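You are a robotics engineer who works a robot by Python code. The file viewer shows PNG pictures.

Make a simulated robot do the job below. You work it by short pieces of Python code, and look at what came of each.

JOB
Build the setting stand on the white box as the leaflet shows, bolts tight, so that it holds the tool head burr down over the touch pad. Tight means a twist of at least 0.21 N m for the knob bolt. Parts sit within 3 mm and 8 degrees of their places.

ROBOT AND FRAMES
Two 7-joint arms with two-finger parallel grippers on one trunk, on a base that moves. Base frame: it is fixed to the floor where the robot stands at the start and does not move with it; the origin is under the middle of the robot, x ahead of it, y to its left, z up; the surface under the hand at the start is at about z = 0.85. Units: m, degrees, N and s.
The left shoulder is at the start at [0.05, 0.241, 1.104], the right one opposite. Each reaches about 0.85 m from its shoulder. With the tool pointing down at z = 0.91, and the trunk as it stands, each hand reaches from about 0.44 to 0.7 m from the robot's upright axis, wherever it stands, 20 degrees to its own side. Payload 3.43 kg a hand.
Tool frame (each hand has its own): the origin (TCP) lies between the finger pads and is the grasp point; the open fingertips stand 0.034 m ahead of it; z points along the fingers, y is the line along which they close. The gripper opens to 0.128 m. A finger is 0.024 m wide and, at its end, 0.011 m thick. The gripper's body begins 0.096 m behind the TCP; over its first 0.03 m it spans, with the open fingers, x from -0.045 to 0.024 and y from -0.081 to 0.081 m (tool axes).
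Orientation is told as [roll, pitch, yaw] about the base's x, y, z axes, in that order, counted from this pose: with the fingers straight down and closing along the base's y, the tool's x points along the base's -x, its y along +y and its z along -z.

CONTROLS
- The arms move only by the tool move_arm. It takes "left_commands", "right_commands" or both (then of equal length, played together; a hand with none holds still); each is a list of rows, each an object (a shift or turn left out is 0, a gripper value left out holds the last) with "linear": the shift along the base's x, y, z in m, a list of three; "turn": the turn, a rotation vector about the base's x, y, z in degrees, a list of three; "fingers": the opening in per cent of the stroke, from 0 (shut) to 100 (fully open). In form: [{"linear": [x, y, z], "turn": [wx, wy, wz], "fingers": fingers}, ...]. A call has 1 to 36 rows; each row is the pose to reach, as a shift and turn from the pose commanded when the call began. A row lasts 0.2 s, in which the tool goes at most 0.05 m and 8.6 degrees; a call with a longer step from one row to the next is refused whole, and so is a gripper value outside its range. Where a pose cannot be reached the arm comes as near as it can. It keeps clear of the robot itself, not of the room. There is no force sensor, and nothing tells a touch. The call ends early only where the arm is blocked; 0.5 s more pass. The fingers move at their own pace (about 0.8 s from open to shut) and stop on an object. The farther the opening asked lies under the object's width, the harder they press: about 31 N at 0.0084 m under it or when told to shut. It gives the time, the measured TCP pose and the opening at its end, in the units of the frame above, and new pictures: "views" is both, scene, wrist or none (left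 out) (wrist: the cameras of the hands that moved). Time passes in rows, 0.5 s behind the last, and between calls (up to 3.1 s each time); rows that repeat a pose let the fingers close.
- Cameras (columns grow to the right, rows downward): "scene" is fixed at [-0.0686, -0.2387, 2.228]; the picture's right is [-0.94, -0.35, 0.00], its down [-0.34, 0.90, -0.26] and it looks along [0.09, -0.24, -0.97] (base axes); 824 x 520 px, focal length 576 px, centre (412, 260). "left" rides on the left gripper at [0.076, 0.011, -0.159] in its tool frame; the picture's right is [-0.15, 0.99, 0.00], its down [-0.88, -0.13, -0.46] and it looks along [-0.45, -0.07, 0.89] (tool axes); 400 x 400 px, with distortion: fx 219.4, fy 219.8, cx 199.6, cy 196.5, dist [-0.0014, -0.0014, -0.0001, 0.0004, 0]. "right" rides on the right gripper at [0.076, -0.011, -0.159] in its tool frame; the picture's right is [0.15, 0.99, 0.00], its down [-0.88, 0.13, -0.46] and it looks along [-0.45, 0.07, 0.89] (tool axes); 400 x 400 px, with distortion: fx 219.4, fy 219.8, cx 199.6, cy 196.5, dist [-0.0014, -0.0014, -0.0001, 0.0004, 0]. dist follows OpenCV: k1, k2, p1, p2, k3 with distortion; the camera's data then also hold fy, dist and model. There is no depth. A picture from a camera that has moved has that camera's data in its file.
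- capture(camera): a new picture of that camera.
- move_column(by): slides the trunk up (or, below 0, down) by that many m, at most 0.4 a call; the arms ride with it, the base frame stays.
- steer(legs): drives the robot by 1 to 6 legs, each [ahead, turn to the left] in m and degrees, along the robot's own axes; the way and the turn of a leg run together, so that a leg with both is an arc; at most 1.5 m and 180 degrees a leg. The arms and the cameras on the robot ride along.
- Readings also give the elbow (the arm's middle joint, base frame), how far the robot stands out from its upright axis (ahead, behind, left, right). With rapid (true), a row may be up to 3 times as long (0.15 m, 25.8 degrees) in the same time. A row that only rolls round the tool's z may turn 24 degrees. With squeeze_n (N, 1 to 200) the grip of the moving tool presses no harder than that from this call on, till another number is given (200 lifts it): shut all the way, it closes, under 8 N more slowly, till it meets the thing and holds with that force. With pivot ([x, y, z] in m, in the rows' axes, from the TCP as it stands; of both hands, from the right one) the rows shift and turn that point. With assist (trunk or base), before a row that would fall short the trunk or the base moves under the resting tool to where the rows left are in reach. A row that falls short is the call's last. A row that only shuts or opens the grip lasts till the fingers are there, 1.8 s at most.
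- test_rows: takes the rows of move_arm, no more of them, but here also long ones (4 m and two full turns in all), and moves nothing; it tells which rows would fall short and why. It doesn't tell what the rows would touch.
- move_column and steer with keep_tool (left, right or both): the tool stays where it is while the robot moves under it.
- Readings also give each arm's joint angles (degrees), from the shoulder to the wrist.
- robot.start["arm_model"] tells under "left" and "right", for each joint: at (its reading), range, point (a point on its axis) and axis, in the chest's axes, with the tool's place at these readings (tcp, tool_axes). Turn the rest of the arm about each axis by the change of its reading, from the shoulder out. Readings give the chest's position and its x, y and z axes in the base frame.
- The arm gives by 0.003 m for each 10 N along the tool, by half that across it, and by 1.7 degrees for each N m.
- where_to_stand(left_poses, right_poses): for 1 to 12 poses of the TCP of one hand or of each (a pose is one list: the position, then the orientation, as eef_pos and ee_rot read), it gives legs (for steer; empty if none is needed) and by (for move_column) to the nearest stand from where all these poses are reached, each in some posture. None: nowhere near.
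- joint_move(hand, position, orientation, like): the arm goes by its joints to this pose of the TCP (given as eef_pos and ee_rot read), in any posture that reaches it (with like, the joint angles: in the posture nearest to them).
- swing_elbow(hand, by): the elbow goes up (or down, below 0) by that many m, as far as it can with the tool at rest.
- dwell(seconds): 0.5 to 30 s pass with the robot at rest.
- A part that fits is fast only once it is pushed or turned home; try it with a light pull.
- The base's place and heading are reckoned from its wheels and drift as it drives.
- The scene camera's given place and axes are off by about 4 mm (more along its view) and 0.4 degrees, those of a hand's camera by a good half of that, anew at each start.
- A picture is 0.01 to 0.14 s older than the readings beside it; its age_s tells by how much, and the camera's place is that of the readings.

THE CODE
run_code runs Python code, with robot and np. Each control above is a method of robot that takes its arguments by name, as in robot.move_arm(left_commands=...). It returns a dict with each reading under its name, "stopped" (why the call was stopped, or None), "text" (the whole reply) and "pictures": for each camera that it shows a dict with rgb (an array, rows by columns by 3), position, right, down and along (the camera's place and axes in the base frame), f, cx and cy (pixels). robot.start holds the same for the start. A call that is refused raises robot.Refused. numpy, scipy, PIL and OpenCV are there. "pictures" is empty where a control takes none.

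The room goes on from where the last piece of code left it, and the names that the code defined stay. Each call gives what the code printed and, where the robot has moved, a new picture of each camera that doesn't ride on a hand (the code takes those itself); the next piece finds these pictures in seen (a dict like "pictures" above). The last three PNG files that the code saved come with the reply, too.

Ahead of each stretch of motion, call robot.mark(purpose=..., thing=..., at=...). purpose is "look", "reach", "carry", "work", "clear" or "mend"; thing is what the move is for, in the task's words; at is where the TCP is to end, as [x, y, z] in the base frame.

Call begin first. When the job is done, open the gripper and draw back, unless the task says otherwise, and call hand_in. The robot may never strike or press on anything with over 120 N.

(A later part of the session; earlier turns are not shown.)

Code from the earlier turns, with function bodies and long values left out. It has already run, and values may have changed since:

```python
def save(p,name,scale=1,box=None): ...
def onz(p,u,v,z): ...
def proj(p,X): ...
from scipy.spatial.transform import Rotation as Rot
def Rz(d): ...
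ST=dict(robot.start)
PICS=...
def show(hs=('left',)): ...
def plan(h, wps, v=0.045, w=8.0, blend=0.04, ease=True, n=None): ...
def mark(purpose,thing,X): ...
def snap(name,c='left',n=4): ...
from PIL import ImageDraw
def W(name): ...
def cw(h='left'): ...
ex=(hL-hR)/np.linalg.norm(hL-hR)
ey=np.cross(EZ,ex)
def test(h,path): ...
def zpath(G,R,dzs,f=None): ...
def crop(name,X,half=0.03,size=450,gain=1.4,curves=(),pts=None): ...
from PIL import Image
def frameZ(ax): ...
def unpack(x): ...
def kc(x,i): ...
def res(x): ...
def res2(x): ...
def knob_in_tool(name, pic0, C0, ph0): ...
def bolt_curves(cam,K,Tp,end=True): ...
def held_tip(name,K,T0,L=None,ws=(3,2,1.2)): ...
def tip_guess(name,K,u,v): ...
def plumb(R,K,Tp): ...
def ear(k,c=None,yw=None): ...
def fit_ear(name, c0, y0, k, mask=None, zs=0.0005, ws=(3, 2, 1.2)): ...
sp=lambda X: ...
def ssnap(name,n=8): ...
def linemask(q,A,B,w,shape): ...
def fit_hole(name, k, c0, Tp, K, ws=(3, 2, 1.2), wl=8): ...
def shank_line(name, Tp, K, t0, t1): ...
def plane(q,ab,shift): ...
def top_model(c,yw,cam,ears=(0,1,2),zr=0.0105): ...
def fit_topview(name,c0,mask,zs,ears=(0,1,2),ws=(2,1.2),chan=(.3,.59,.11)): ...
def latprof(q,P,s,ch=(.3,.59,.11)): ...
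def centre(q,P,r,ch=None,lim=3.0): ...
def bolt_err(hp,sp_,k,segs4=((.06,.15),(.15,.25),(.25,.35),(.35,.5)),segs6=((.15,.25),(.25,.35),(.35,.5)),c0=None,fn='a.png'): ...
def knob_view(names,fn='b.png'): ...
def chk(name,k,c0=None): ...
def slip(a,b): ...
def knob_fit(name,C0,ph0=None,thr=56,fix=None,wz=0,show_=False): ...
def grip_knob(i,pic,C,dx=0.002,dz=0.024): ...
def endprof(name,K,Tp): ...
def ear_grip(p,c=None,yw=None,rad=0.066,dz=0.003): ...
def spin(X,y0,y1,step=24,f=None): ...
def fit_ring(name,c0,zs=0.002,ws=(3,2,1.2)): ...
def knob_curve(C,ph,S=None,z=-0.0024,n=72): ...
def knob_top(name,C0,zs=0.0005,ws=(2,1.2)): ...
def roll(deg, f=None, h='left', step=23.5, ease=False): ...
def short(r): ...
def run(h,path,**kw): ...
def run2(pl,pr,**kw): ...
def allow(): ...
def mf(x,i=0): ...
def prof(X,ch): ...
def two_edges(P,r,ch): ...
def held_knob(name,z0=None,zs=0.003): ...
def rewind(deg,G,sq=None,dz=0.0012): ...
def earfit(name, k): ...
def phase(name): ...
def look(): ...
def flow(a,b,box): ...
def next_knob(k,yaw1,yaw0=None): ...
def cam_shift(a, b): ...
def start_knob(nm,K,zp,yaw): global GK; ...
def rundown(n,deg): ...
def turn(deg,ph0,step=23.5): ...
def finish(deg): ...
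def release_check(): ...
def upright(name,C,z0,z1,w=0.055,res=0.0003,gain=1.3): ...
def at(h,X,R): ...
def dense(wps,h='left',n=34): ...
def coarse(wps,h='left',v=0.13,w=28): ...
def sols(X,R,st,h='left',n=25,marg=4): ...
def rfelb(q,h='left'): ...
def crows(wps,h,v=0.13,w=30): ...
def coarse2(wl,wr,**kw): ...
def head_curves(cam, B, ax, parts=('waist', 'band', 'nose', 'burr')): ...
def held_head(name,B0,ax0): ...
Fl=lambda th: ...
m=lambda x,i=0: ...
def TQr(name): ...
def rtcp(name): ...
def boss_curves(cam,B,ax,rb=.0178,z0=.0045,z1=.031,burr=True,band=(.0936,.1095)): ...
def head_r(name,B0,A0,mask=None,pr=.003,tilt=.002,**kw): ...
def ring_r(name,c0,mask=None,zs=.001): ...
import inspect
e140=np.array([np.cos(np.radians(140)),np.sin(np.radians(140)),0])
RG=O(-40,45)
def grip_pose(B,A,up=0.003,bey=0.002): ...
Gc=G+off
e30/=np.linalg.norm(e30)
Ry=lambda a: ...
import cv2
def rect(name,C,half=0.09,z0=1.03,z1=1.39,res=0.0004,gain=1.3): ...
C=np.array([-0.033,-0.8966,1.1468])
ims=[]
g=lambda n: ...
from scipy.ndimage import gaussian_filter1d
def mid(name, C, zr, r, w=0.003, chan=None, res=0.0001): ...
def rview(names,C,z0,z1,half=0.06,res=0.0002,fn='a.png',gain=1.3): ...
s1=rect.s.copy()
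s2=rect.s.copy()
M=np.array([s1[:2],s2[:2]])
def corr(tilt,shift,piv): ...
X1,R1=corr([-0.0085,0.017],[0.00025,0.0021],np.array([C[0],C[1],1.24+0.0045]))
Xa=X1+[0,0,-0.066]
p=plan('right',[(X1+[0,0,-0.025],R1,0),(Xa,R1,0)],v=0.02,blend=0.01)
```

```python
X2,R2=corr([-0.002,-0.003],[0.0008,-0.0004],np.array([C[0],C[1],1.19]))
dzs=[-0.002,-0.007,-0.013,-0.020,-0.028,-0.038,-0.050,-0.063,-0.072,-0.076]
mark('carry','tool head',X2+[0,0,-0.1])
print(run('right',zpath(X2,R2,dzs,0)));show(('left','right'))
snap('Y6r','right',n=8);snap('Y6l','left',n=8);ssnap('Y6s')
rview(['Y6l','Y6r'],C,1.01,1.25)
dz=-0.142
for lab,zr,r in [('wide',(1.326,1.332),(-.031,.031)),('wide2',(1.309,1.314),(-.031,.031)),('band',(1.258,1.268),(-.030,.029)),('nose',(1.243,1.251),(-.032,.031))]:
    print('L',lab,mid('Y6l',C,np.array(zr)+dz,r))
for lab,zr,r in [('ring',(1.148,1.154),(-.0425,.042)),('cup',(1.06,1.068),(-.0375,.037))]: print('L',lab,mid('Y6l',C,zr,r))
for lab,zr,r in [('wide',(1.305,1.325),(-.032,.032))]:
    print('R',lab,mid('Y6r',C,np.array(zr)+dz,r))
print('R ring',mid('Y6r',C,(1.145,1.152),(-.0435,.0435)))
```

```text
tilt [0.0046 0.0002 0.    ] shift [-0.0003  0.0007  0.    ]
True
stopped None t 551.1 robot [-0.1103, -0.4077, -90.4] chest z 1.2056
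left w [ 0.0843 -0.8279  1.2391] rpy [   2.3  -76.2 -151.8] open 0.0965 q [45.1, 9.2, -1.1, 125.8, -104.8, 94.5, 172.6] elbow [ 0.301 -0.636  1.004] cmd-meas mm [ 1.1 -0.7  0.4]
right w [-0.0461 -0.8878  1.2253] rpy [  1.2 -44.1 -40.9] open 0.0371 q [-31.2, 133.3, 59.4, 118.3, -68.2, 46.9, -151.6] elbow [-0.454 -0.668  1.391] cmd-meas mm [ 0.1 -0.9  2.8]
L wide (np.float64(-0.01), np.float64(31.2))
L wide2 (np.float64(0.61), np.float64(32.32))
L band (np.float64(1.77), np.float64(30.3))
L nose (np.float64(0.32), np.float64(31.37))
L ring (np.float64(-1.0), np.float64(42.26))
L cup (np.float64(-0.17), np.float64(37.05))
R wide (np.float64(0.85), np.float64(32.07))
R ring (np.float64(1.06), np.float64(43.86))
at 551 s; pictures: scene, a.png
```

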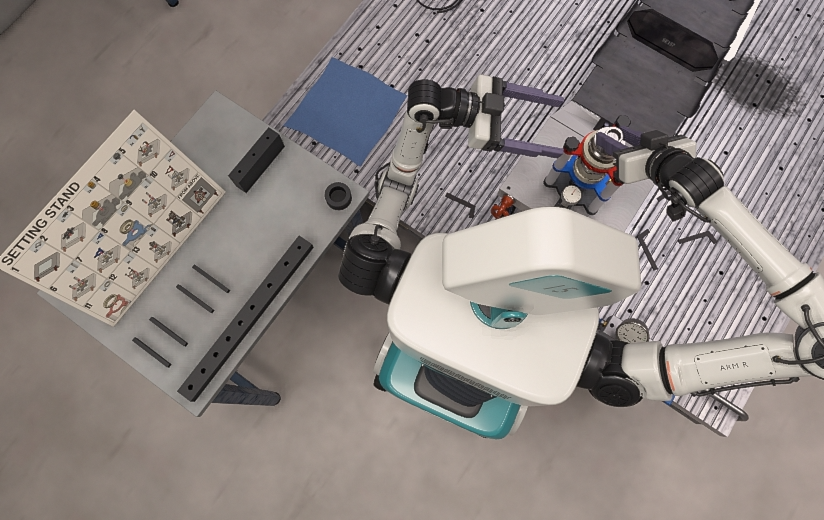

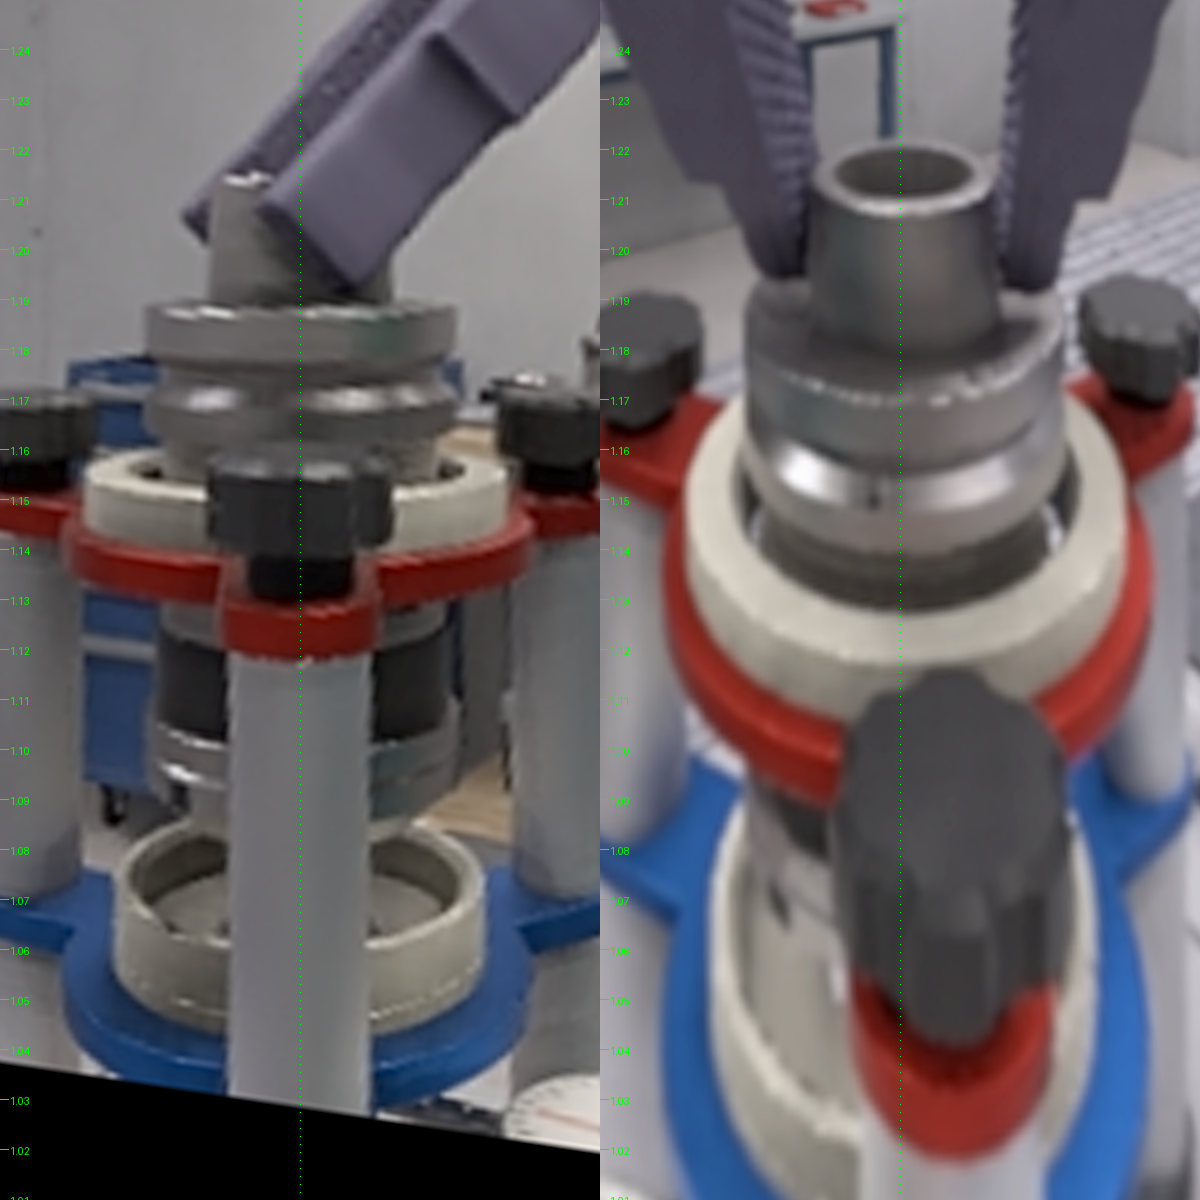

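```python
X3,R3=corr([0.009,0.0],[-0.0014,0.0002],np.array([C[0],C[1],1.10]))
dzs=[-0.002,-0.006,-0.011,-0.016,-0.020,-0.0235,-0.026]
mark('carry','tool head',X3+[0,0,-0.026])
print(run('right',zpath(X3,R3,dzs,0)));show(('left','right'))
snap('Y7r','right',n=8);snap('Y7l','left',n=8);ssnap('Y7s')
rview(['Y7l','Y7r'],C,1.01,1.25)
for lab,zr,r in [('wide',(1.158,1.163),(-.032,.031)),('ring',(1.148,1.154),(-.0425,.042)),('cup',(1.06,1.068),(-.0375,.037))]: print('L',lab,mid('Y7l',C,zr,r))
```

```text
tilt [-0.0079  0.006   0.    ] shift [ 0.001 -0.001  0.   ]
True
stopped None t 552.8 robot [-0.1104, -0.4077, -90.4] chest z 1.2057
left w [ 0.0842 -0.8276  1.2392] rpy [   2.4  -76.2 -151.9] open 0.0965 q [45.1, 9.2, -1.1, 125.8, -104.8, 94.5, 172.6] elbow [ 0.301 -0.636  1.004] cmd-meas mm [ 1.3 -0.9  0.3]
right w [-0.0459 -0.8882  1.2018] rpy [  0.9 -44.8 -40.6] open 0.0371 q [-33.1, 132.5, 57.9, 121.6, -74.5, 43.6, -147.4] elbow [-0.453 -0.676  1.384] cmd-meas mm [-0.2 -0.7  0.2]
L wide (np.float64(-1.15), np.float64(31.32))
L ring (np.float64(-0.96), np.float64(42.23))
L cup (np.float64(-0.68), np.float64(37.13))
at 553 s; pictures: scene, a.png
```

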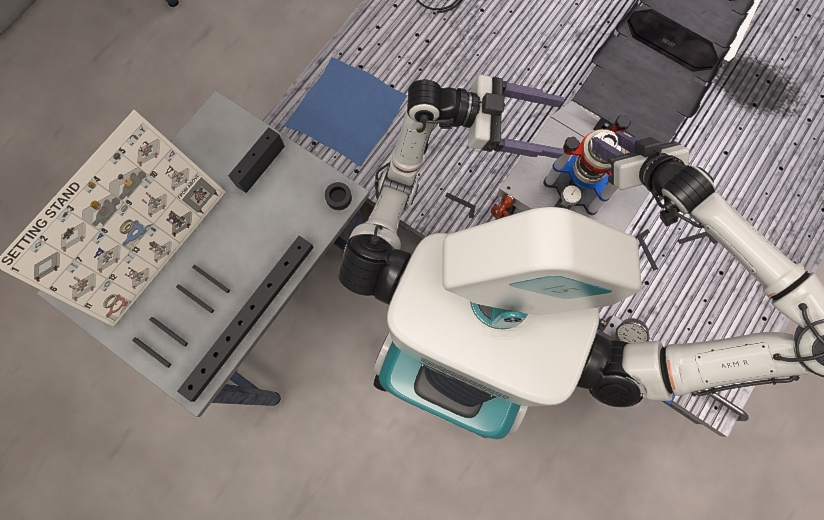

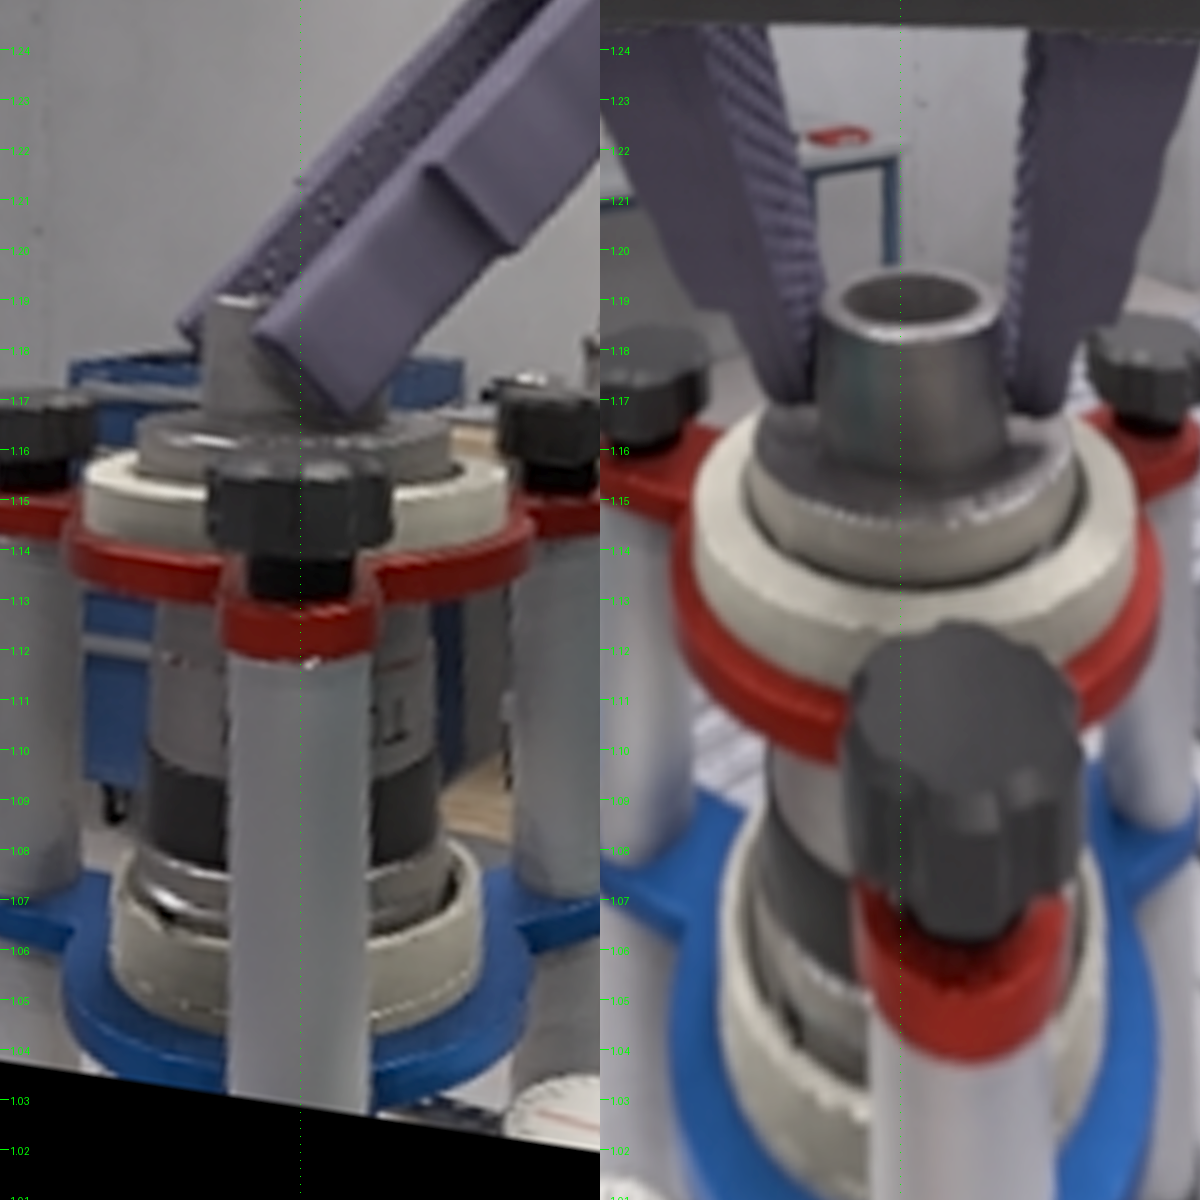

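```python
import os,glob
print(os.getcwd(),sorted(glob.glob('*.png'))[:80])
print(list(PICS.keys())[:40])
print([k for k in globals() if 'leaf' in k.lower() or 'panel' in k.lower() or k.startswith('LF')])
```

```text
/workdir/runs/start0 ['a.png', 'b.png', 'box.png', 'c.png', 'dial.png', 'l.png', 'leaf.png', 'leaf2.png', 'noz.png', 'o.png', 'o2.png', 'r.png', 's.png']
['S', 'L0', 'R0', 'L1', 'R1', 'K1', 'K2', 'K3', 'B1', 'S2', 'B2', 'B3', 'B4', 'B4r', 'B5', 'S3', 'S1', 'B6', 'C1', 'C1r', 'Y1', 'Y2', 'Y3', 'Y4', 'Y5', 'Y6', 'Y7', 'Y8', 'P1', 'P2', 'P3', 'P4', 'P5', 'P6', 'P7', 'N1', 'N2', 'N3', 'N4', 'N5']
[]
at 553 s; pictures: none, as the robot has not moved
```

View /workdir/runs/start0/leaf.png

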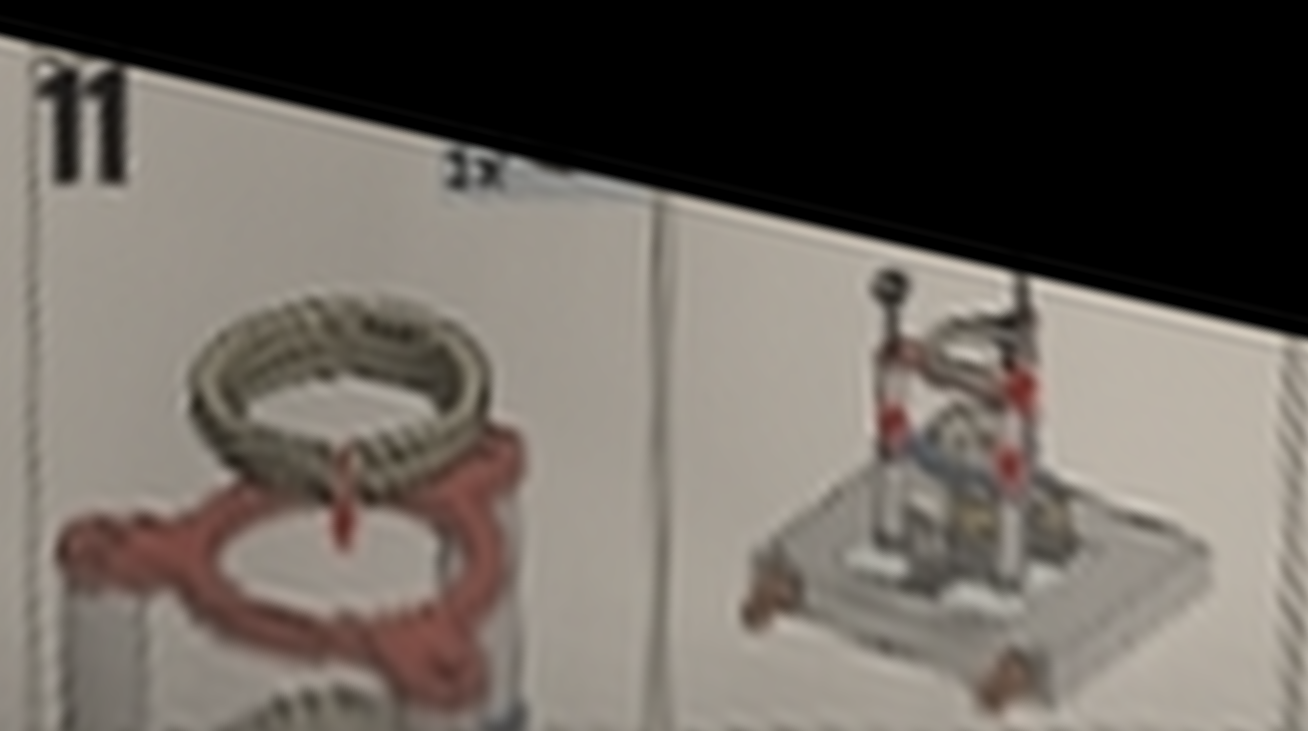

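View /workdir/runs/start0/leaf2.png

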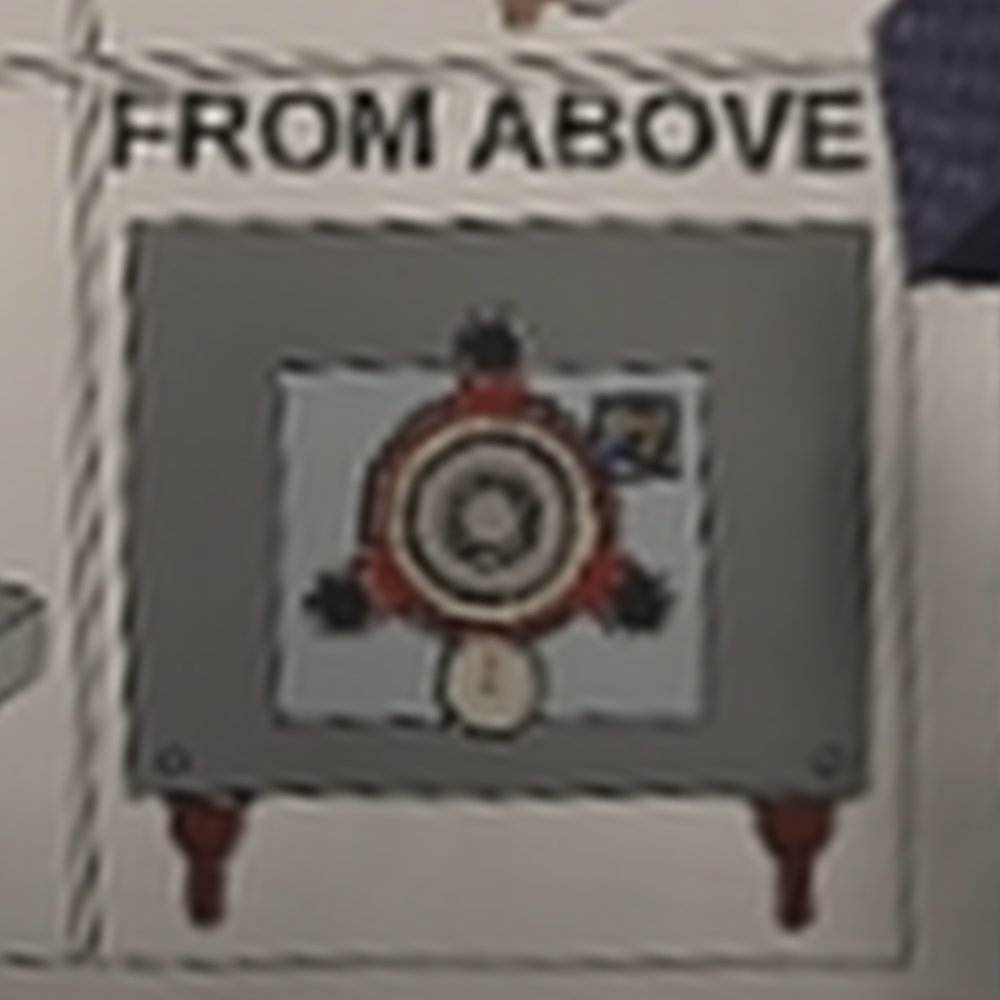

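```python
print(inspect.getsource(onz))
q=W('Y7s')
Pc=[np.array(onz(q,uv,0.8505)).reshape(-1) for uv in [(134,110),(222,192),(113,325)]];print(Pc)
TRt,BRt,BLt=Pc
ex=(BRt-BLt);ey=(BRt-TRt)
def leaf(name,u0,u1,v0,v1,res=0.0003):
    q=W(name);U,V=np.meshgrid(np.arange(u0,u1,res/np.linalg.norm(ex)),np.arange(v0,v1,res/np.linalg.norm(ey)))
    P=BRt+(U[...,None]-1)*ex+(V[...,None]-1)*ey
    uv=proj(q,P.reshape(-1,3)).reshape(*U.shape,2).astype(np.float32)-0.5
    return cv2.remap(q['rgb'],uv[...,0],uv[...,1],cv2.INTER_CUBIC)
cand=[]
for n,v in PICS.items():
    try: q=W(n)
    except Exception: continue
    P=BRt-0.3*ex-0.15*ey
    if (P-q['position'])@q['along']<0.05: continue
    uv=proj(q,[P,P+ex/np.linalg.norm(ex)*0.01,P+ey/np.linalg.norm(ey)*0.01]);h,w=q['rgb'].shape[:2]
    if 10<uv[0,0]<w-10 and 10<uv[0,1]<(h if v['cam']=='scene' else 230): cand.append((np.linalg.svd(uv[1:]-uv[0])[1].min().round(2),n))
cand.sort(reverse=True);print(cand[:12])
ims=[leaf(n,0.36,0.84,0.62,1.02) for _,n in cand[:4]]
Image.fromarray(np.vstack([np.hstack(ims[:2]),np.hstack(ims[2:4])])).save('a.png')
```

```text
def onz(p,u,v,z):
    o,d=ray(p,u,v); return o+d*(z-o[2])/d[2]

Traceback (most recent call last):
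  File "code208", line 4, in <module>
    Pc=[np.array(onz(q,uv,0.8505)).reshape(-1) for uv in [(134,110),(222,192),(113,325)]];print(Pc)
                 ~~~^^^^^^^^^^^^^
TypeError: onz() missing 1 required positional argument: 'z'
at 553 s; pictures: none, as the robot has not moved
```

```python
q=W('Y7s')
Pc=[np.array(onz(q,*uv,0.8505)).reshape(-1) for uv in [(134,110),(222,192),(113,325)]];print(Pc)
TRt,BRt,BLt=Pc
ex=(BRt-BLt);ey=(BRt-TRt)
def leaf(name,u0,u1,v0,v1,res=0.0003):
    q=W(name);U,V=np.meshgrid(np.arange(u0,u1,res/np.linalg.norm(ex)),np.arange(v0,v1,res/np.linalg.norm(ey)))
    P=BRt+(U[...,None]-1)*ex+(V[...,None]-1)*ey
    uv=proj(q,P.reshape(-1,3)).reshape(*U.shape,2).astype(np.float32)-0.5
    return cv2.remap(q['rgb'],uv[...,0],uv[...,1],cv2.INTER_CUBIC)
cand=[]
for n,v in PICS.items():
    try: q=W(n)
    except Exception: continue
    P=BRt-0.3*ex-0.15*ey
    if (P-q['position'])@q['along']<0.05: continue
    uv=proj(q,[P,P+ex/np.linalg.norm(ex)*0.01,P+ey/np.linalg.norm(ey)*0.01]);h,w=q['rgb'].shape[:2]
    if 10<uv[0,0]<w-10 and 10<uv[0,1]<(h if v['cam']=='scene' else 230): cand.append((np.linalg.svd(uv[1:]-uv[0])[1].min().round(2),n))
cand.sort(reverse=True);print(cand[:12])
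ims=[leaf(n,0.36,0.84,0.62,1.02) for _,n in cand[:4]]
Image.fromarray(np.vstack([np.hstack(ims[:2]),np.hstack(ims[2:4])])).save('a.png')
```

```text
[array([ 1.0398, -0.4655,  0.8505]), array([ 0.6996, -0.4194,  0.8505]), array([ 0.6957, -0.0072,  0.8505])]
[(np.float64(7.08), 'K1'), (np.float64(6.04), 'U1'), (np.float64(5.54), 'W2'), (np.float64(5.52), 'X2'), (np.float64(5.34), 'X1'), (np.float64(5.13), 'K3'), (np.float64(5.1), 'Y1'), (np.float64(4.76), 'A1'), (np.float64(3.82), 'N1'), (np.float64(3.62), 'Y7s'), (np.float64(3.62), 'Y6s'), (np.float64(3.62), 'Y5s')]
at 553 s; pictures: a.png
```

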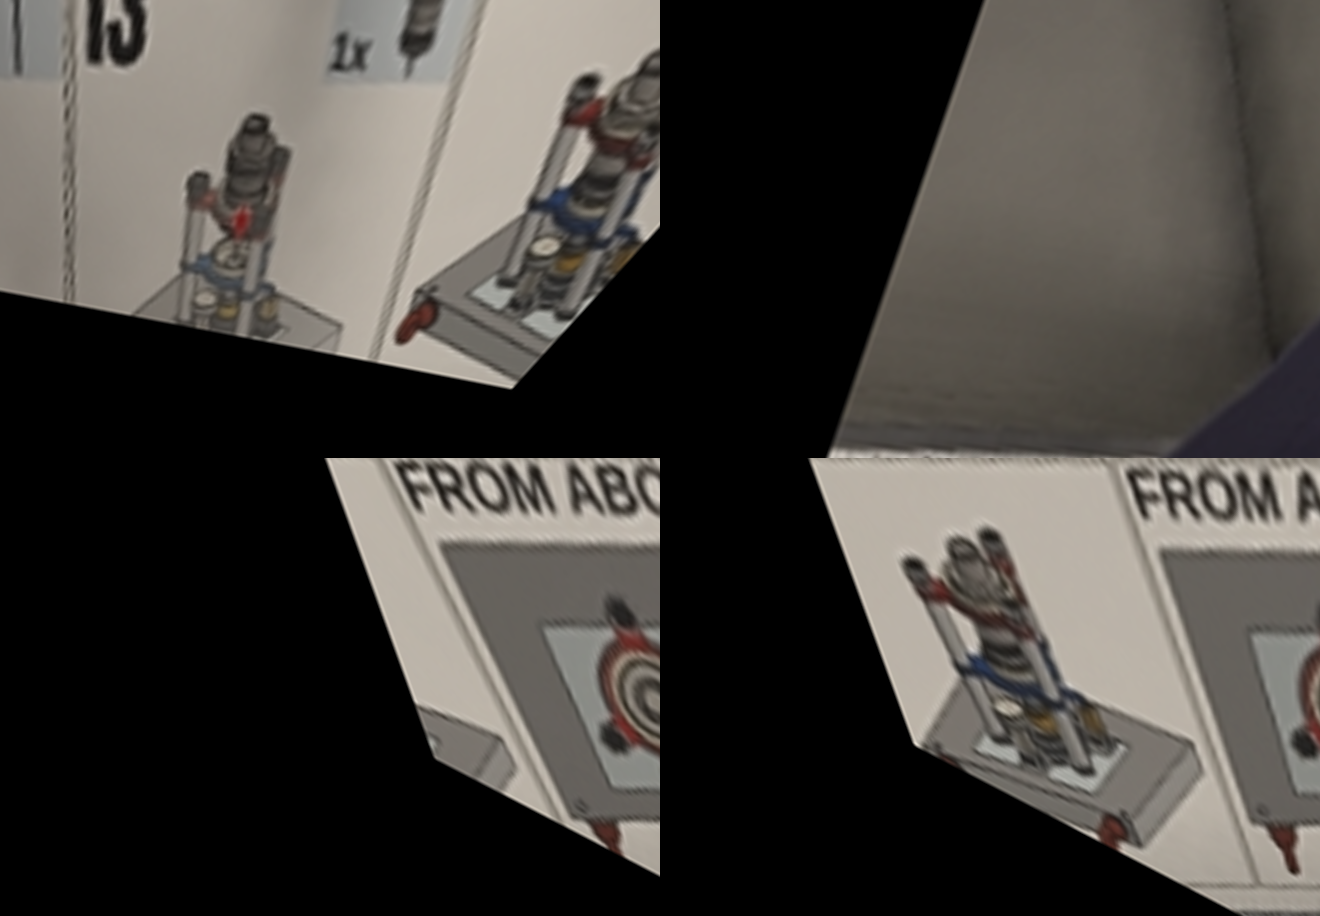

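```python
print({k:v for k,v in robot.start['arm_model']['left'].items()} if False else '')
XL,RL=cw('left');Xr,Rr=cw('right')
for dl in (16,-16):
  for back,dn,pa in [(0.045,-0.04,0),(0.045,-0.04,-6),(0.03,-0.06,-8)]:
    Cc=np.array([C[0],C[1],0]);Xn=Cc+Rz(dl)@(XL+e30*back-Cc)+[0,0,dn];Rn=Rz(dl)@RL@Ry(pa)
    cam=Xn+Rn@np.array([0.076,0.011,-0.159]);al=Rn@np.array([-0.45,-0.07,0.89]);d=np.array([C[0],C[1],1.018])-cam
    print(dl,back,dn,pa,Xn.round(3),'cam az',np.degrees(np.arctan2(-d[1],-d[0])).round(1),'el',np.degrees(np.arcsin(d[2]/np.linalg.norm(d))).round(1),'axis el',np.degrees(np.arcsin(al[2])).round(1))
    test('left',plan('left',[(Xn,Rn,75)]))
Xe=Xr+e140*0.13+[0,0,0.12]
test('right',plan('right',[(Xr+e140*0.03+[0,0,0.04],Rr,40),(Xe,Rr,100)]))
```

```text
16 0.045 -0.04 0 [ 0.093 -0.766  1.2  ] cam az 44.2 el -22.4 axis el 12.8
left hand would fall short: row 3, 4 (row 3: joint 4, 6, 7 at its end (1 is at the shoulder); short by 0.013 m and 3.0 degrees; the last pose is in reach with the trunk moved by -0.1 m; with assist the robot looks for a place from which the rows are in reach)
16 0.045 -0.04 -6 [ 0.093 -0.766  1.2  ] cam az 44.2 el -20.2 axis el 18.7
left hand would fall short: row 3, 4 (row 3: joint 4, 7 at its end (1 is at the shoulder); short by 0.016 m and 4.0 degrees; the last pose is in reach with the trunk moved by -0.15 m; with assist the robot looks for a place from which the rows are in reach)
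16 0.03 -0.06 -8 [ 0.083 -0.777  1.18 ] cam az 44.1 el -17.1 axis el 20.7
left hand would fall short: row 3, 4 (row 3: joint 4, 7 at its end (1 is at the shoulder); short by 0.016 m and 4.0 degrees; the last pose is in reach with the trunk moved by -0.15 m; with assist the robot looks for a place from which the rows are in reach)
-16 0.045 -0.04 0 [ 0.143 -0.853  1.2  ] cam az 12.2 el -22.4 axis el 12.8
every row is in reach
-16 0.045 -0.04 -6 [ 0.143 -0.853  1.2  ] cam az 12.2 el -20.2 axis el 18.7
every row is in reach
-16 0.03 -0.06 -8 [ 0.129 -0.857  1.18 ] cam az 12.1 el -17.1 axis el 20.7
every row is in reach
every row is in reach
at 553 s; pictures: scene
```

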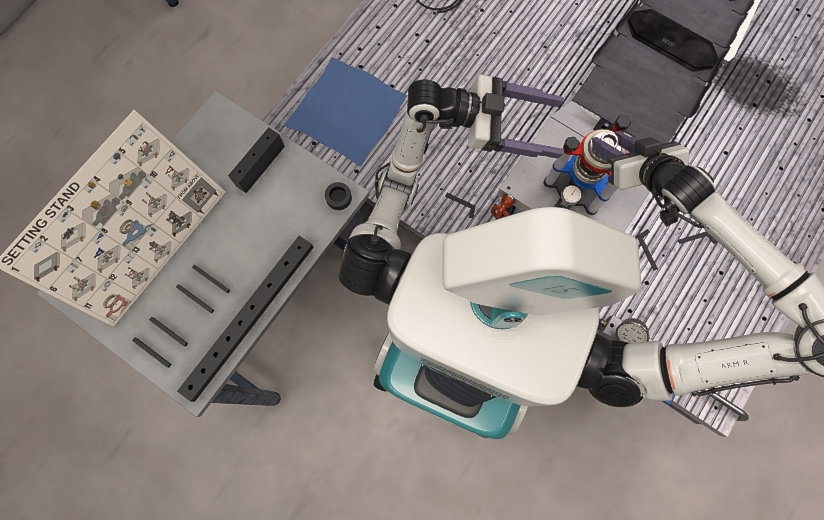

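```python
mark('work','tool head (seat it in the cup)',X3+[0,0,-0.0295])
print(run('right',zpath(X3,R3,[-0.028,-0.0295],0)));show(('left','right'))
snap('Y8l','left',n=8)
rview(['Y7l','Y8l'],C,1.03,1.21,res=0.0002)
def dzs_(n0,n1,z0,z1,a0,a1):
    A,B=[rect(n,C,half=0.06,z0=z0,z1=z1,res=0.0002,gain=1).astype(np.float32).mean(2)[:,int((a0+.06)/.0002):int((a1+.06)/.0002)] for n in (n0,n1)]
    w=np.eye(2,3,dtype=np.float32);cv2.findTransformECC(A,B,w,cv2.MOTION_TRANSLATION);return (w[:,2]*[0.2,-0.2]).round(2)
print('band',dzs_('Y7l','Y8l',1.07,1.105,-0.028,-0.016),'plate',dzs_('Y7l','Y8l',1.125,1.15,-0.05,-0.02),'cup',dzs_('Y7l','Y8l',1.04,1.062,-0.05,-0.016))
```

```text
True
stopped None t 553.5 robot [-0.1103, -0.4077, -90.4] chest z 1.2063
left w [ 0.0847 -0.8276  1.2384] rpy [   2.4  -76.3 -151.9] open 0.0965 q [45.0, 9.2, -1.1, 125.8, -104.8, 94.5, 172.6] elbow [ 0.301 -0.636  1.004] cmd-meas mm [ 0.8 -1.   1.1]
right w [-0.0477 -0.8881  1.2002] rpy [  0.9 -45.4 -40.7] open 0.0371 q [-33.1, 132.1, 57.6, 122.0, -75.1, 43.1, -147.3] elbow [-0.459 -0.674  1.385] cmd-meas mm [ 1.7 -0.9 -1.7]
band [2.52 0.08] plate [2.13 0.19] cup [2.32 0.02]
at 554 s; pictures: scene, a.png
```

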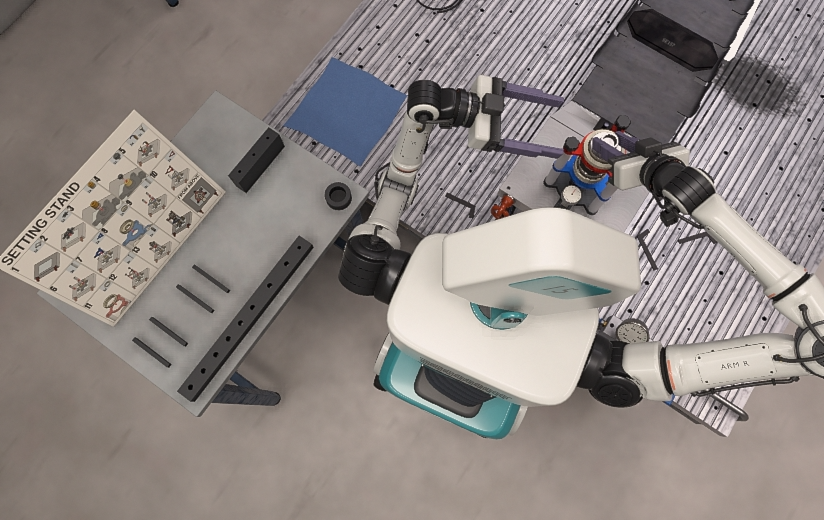

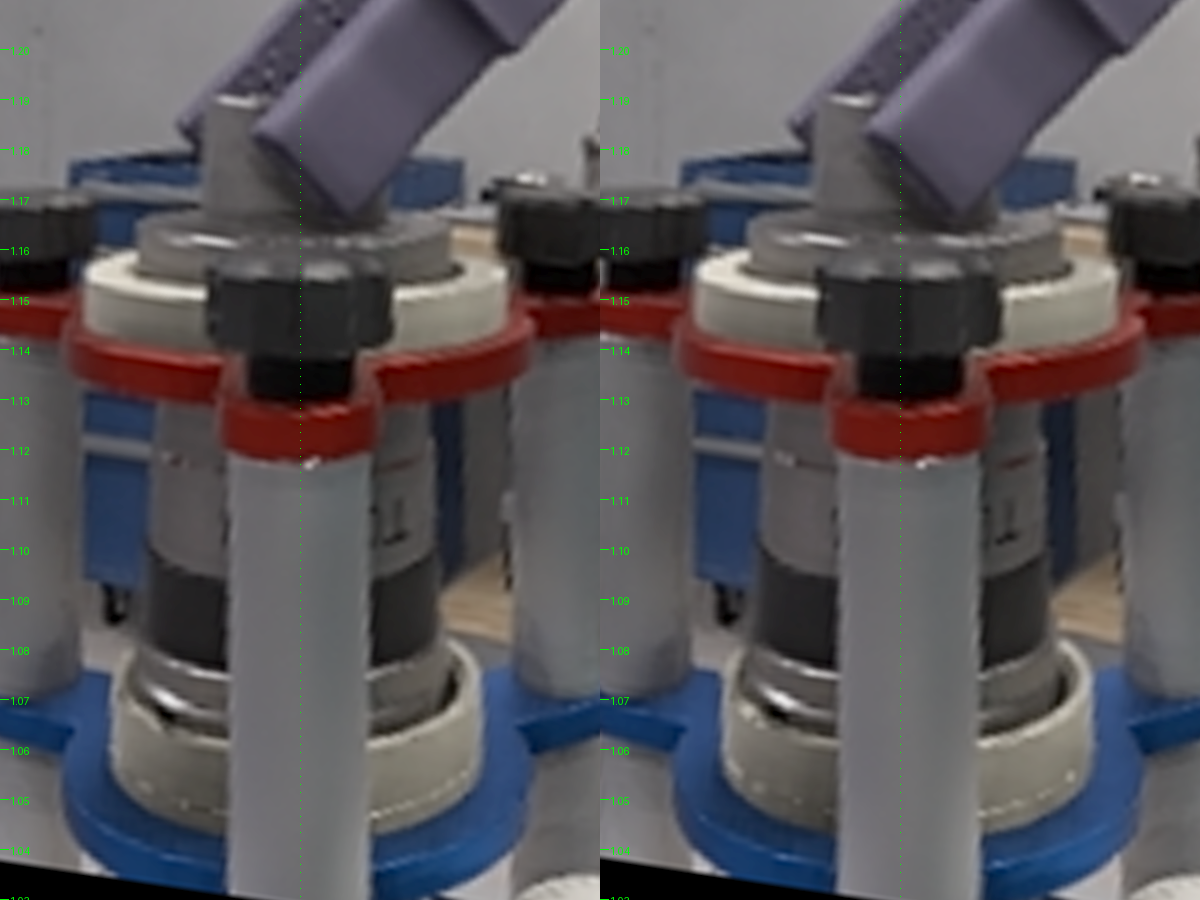

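```python
def rawshift(n0,n1,b):
    A,B=[PICS[n]['p']['rgb'][b[1]:b[3],b[0]:b[2]].astype(np.float32).mean(2) for n in (n0,n1)]
    w=np.eye(2,3,dtype=np.float32);cv2.findTransformECC(A,B,w,cv2.MOTION_TRANSLATION);return w[:,2].round(2)
for n in ('Y7l','Y8l'):
    print(n,'stand lower',rawshift('Y4l',n,(130,2,155,55)),'stand knob',rawshift('Y4l',n,(175,80,210,112)),'background',rawshift('Y4l',n,(260,60,340,140)))
d=rawshift('Y7l','Y8l',(130,2,245,110))-rawshift('Y7l','Y8l',(260,60,340,140));print('stand moved px',d)
if np.abs(d).max()<0.5:
    Xr,Rr=cw('right');Xe=Xr+e140*0.13+[0,0,0.125]
    mark('clear','tool head',Xe)
    print(run('right',zpath(Xr,Rr,[0.001],41)[:0]+zpath(Xr,Rr,[0],41)));show(('right',))
    if ST['right_width']>0.047:
        Cc=np.array([C[0],C[1],0]);Xn=Cc+Rz(-16)@(XL+e30*0.045-Cc)+[0,0,-0.038];Rn=Rz(-16)@RL
        pr=plan('right',[(Xr+e140*0.03+[0,0,0.045],Rr,41),(Xe,Rr,100)],v=0.04,blend=0.02)
        pl=plan('left',[(Xn,Rn,100)],n=len(pr))
        print(run2(pl,pr));show(('left','right'))
        snap('Y9r','right',n=8);snap('Y9l','left',n=8);ssnap('Y9s')
        rview(['Y9l','Y9r'],C,0.93,1.22,half=0.10,res=0.0003,gain=1.5)
        save(PICS['Y9r']['p'],'b.png',2.2);save(PICS['Y9l']['p'],'c.png',2.2)
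```

```text
Y7l stand lower [-0.1  -0.44] stand knob [-0.1  -0.58] background [ 0.06 -0.03]
Y8l stand lower [ 0.3  -0.36] stand knob [ 0.29 -0.65] background [ 0.08 -0.15]
stand moved px [0.3 0.1]
True
stopped None t 555.0 robot [-0.1103, -0.4077, -90.4] chest z 1.2062
right w [-0.0466 -0.8885  1.1998] rpy [  0.9 -45.4 -40.6] open 0.0528 q [-33.2, 132.1, 57.5, 122.1, -75.4, 42.8, -147.1] elbow [-0.459 -0.674  1.385] cmd-meas mm [ 0.6 -0.5 -1.3]
every row is in reach
True
stopped None t 557.4 robot [-0.1103, -0.4077, -90.4] chest z 1.2066
left w [ 0.1428 -0.8511  1.1997] rpy [   2.1  -76.4 -167.8] open 0.128 q [45.2, 17.7, 0.9, 103.1, -83.0, 96.6, 147.5] elbow [ 0.341 -0.622  1.01 ] cmd-meas mm [ 0.5 -1.9  1.8]
right w [-0.1455 -0.8051  1.3245] rpy [  1.  -45.2 -40.7] open 0.1282 q [-13.9, 116.2, 67.1, 119.0, -52.8, 71.6, -159.8] elbow [-0.522 -0.599  1.352] cmd-meas mm [-0.1 -0.3 -1. ]
at 557 s; pictures: scene, a.png, b.png, c.png
```

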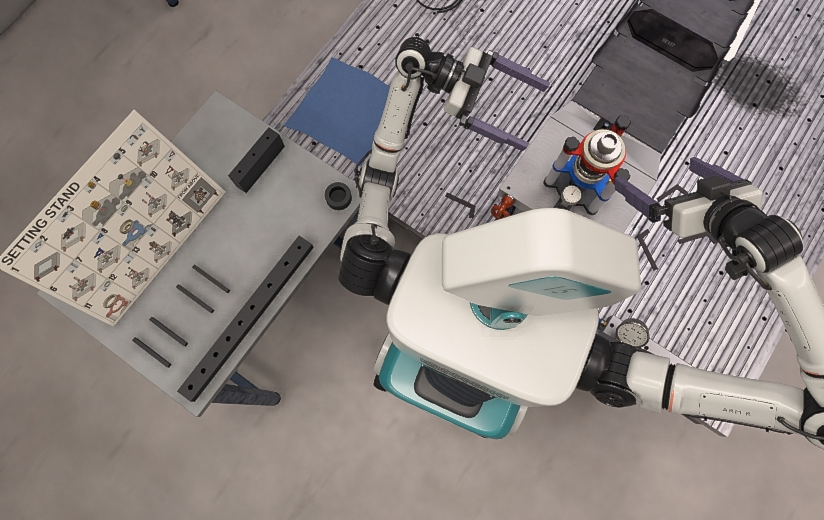

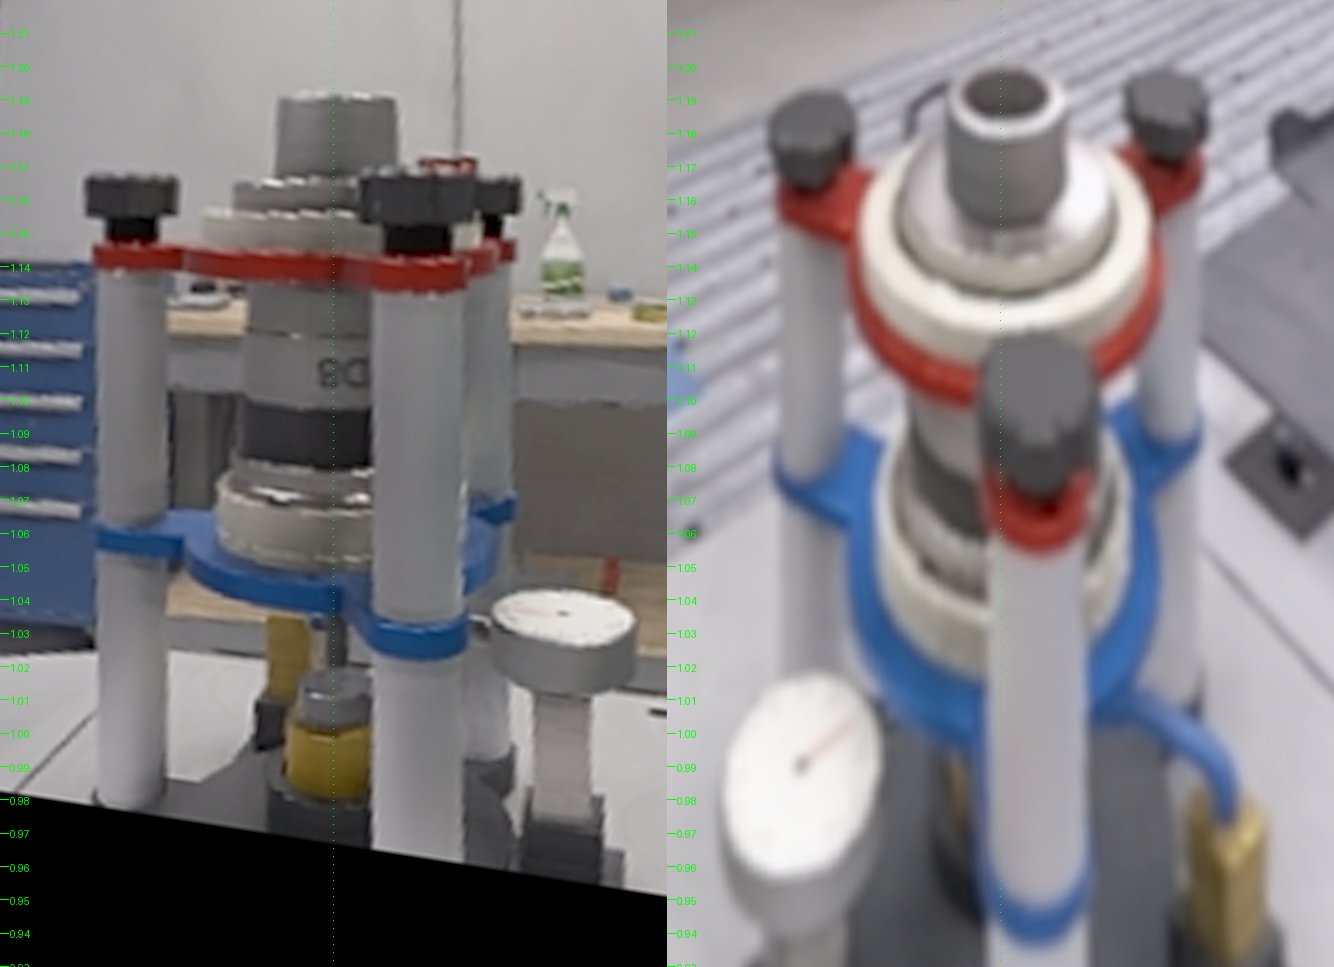

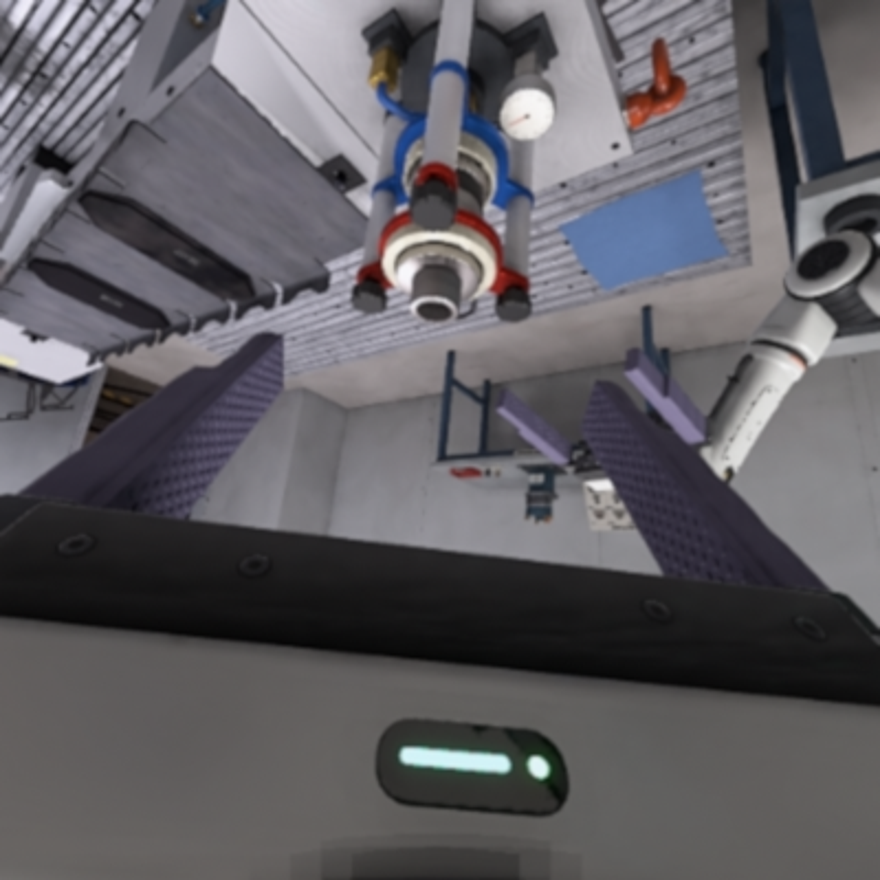

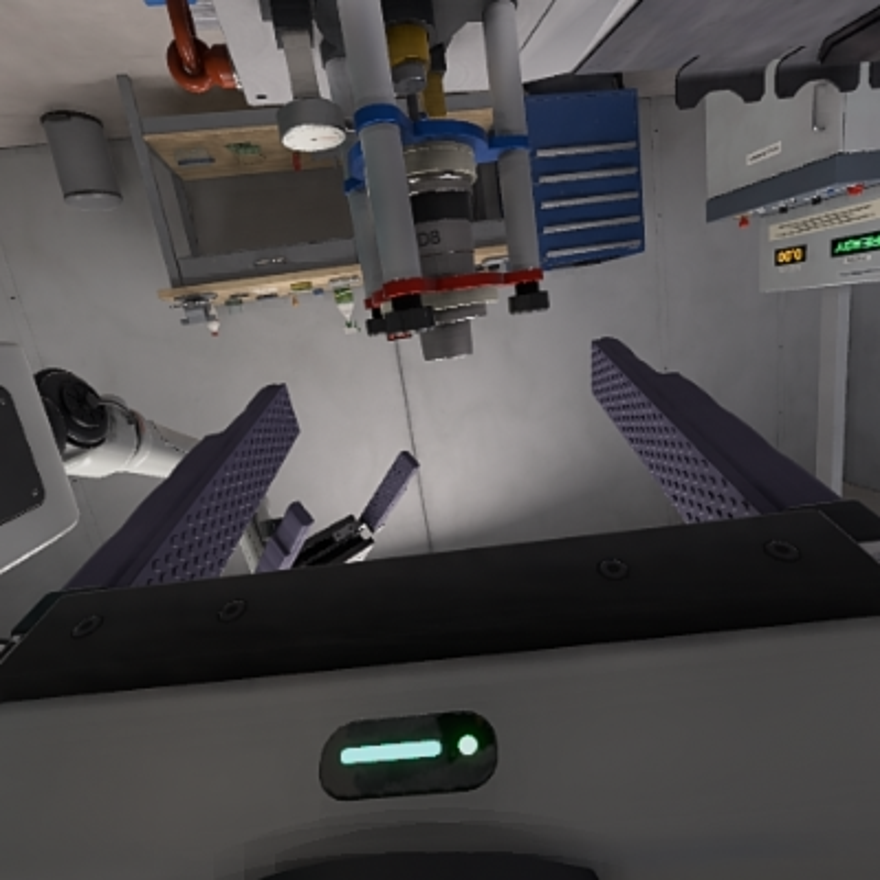

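```python
q=W('Y9s');u,v=proj(q,[-0.0345,-0.8972,0.975])[0];print(u,v)
print('base px',rawshift('Y0s','Y9s',(545,168,600,208)),'box corner px',rawshift('Y0s','Y9s',(490,182,530,215)),'dial px',rawshift('Y0s','Y9s',(560,184,582,206)))
a=PICS['S']['p']['rgb'];b=PICS['Y9s']['p']['rgb']
Image.fromarray(np.vstack([a,b])).resize((1236,1560),Image.BICUBIC).save('a.png')
# top view of the box, rectified at the base's level and at the box top
def top(name,z,c=(-0.0345,-0.8972),h=0.19,res=0.0005):
    q=W(name);X,Y=np.meshgrid(np.arange(h,-h,-res),np.arange(-h,h,res));P=np.stack([X+c[0],Y+c[1],X*0+z],-1)
    uv=proj(q,P.reshape(-1,3)).reshape(*X.shape,2).astype(np.float32)-0.5
    return cv2.remap(q['rgb'],uv[...,0],uv[...,1],cv2.INTER_CUBIC)
Image.fromarray(np.hstack([top('S',0.9594),top('Y9s',0.9594)])).save('b.png')
crop('Y9l',np.array([C[0],C[1],1.018]),half=0.03,size=700,gain=1.8).rotate(180).save('c.png')
```

```text
579.9726883769061 183.24104589031037
base px [-0.12  0.28] box corner px [0.11 0.52] dial px [ 0.07 -0.11]
at 557 s; pictures: a.png, b.png, c.png
```

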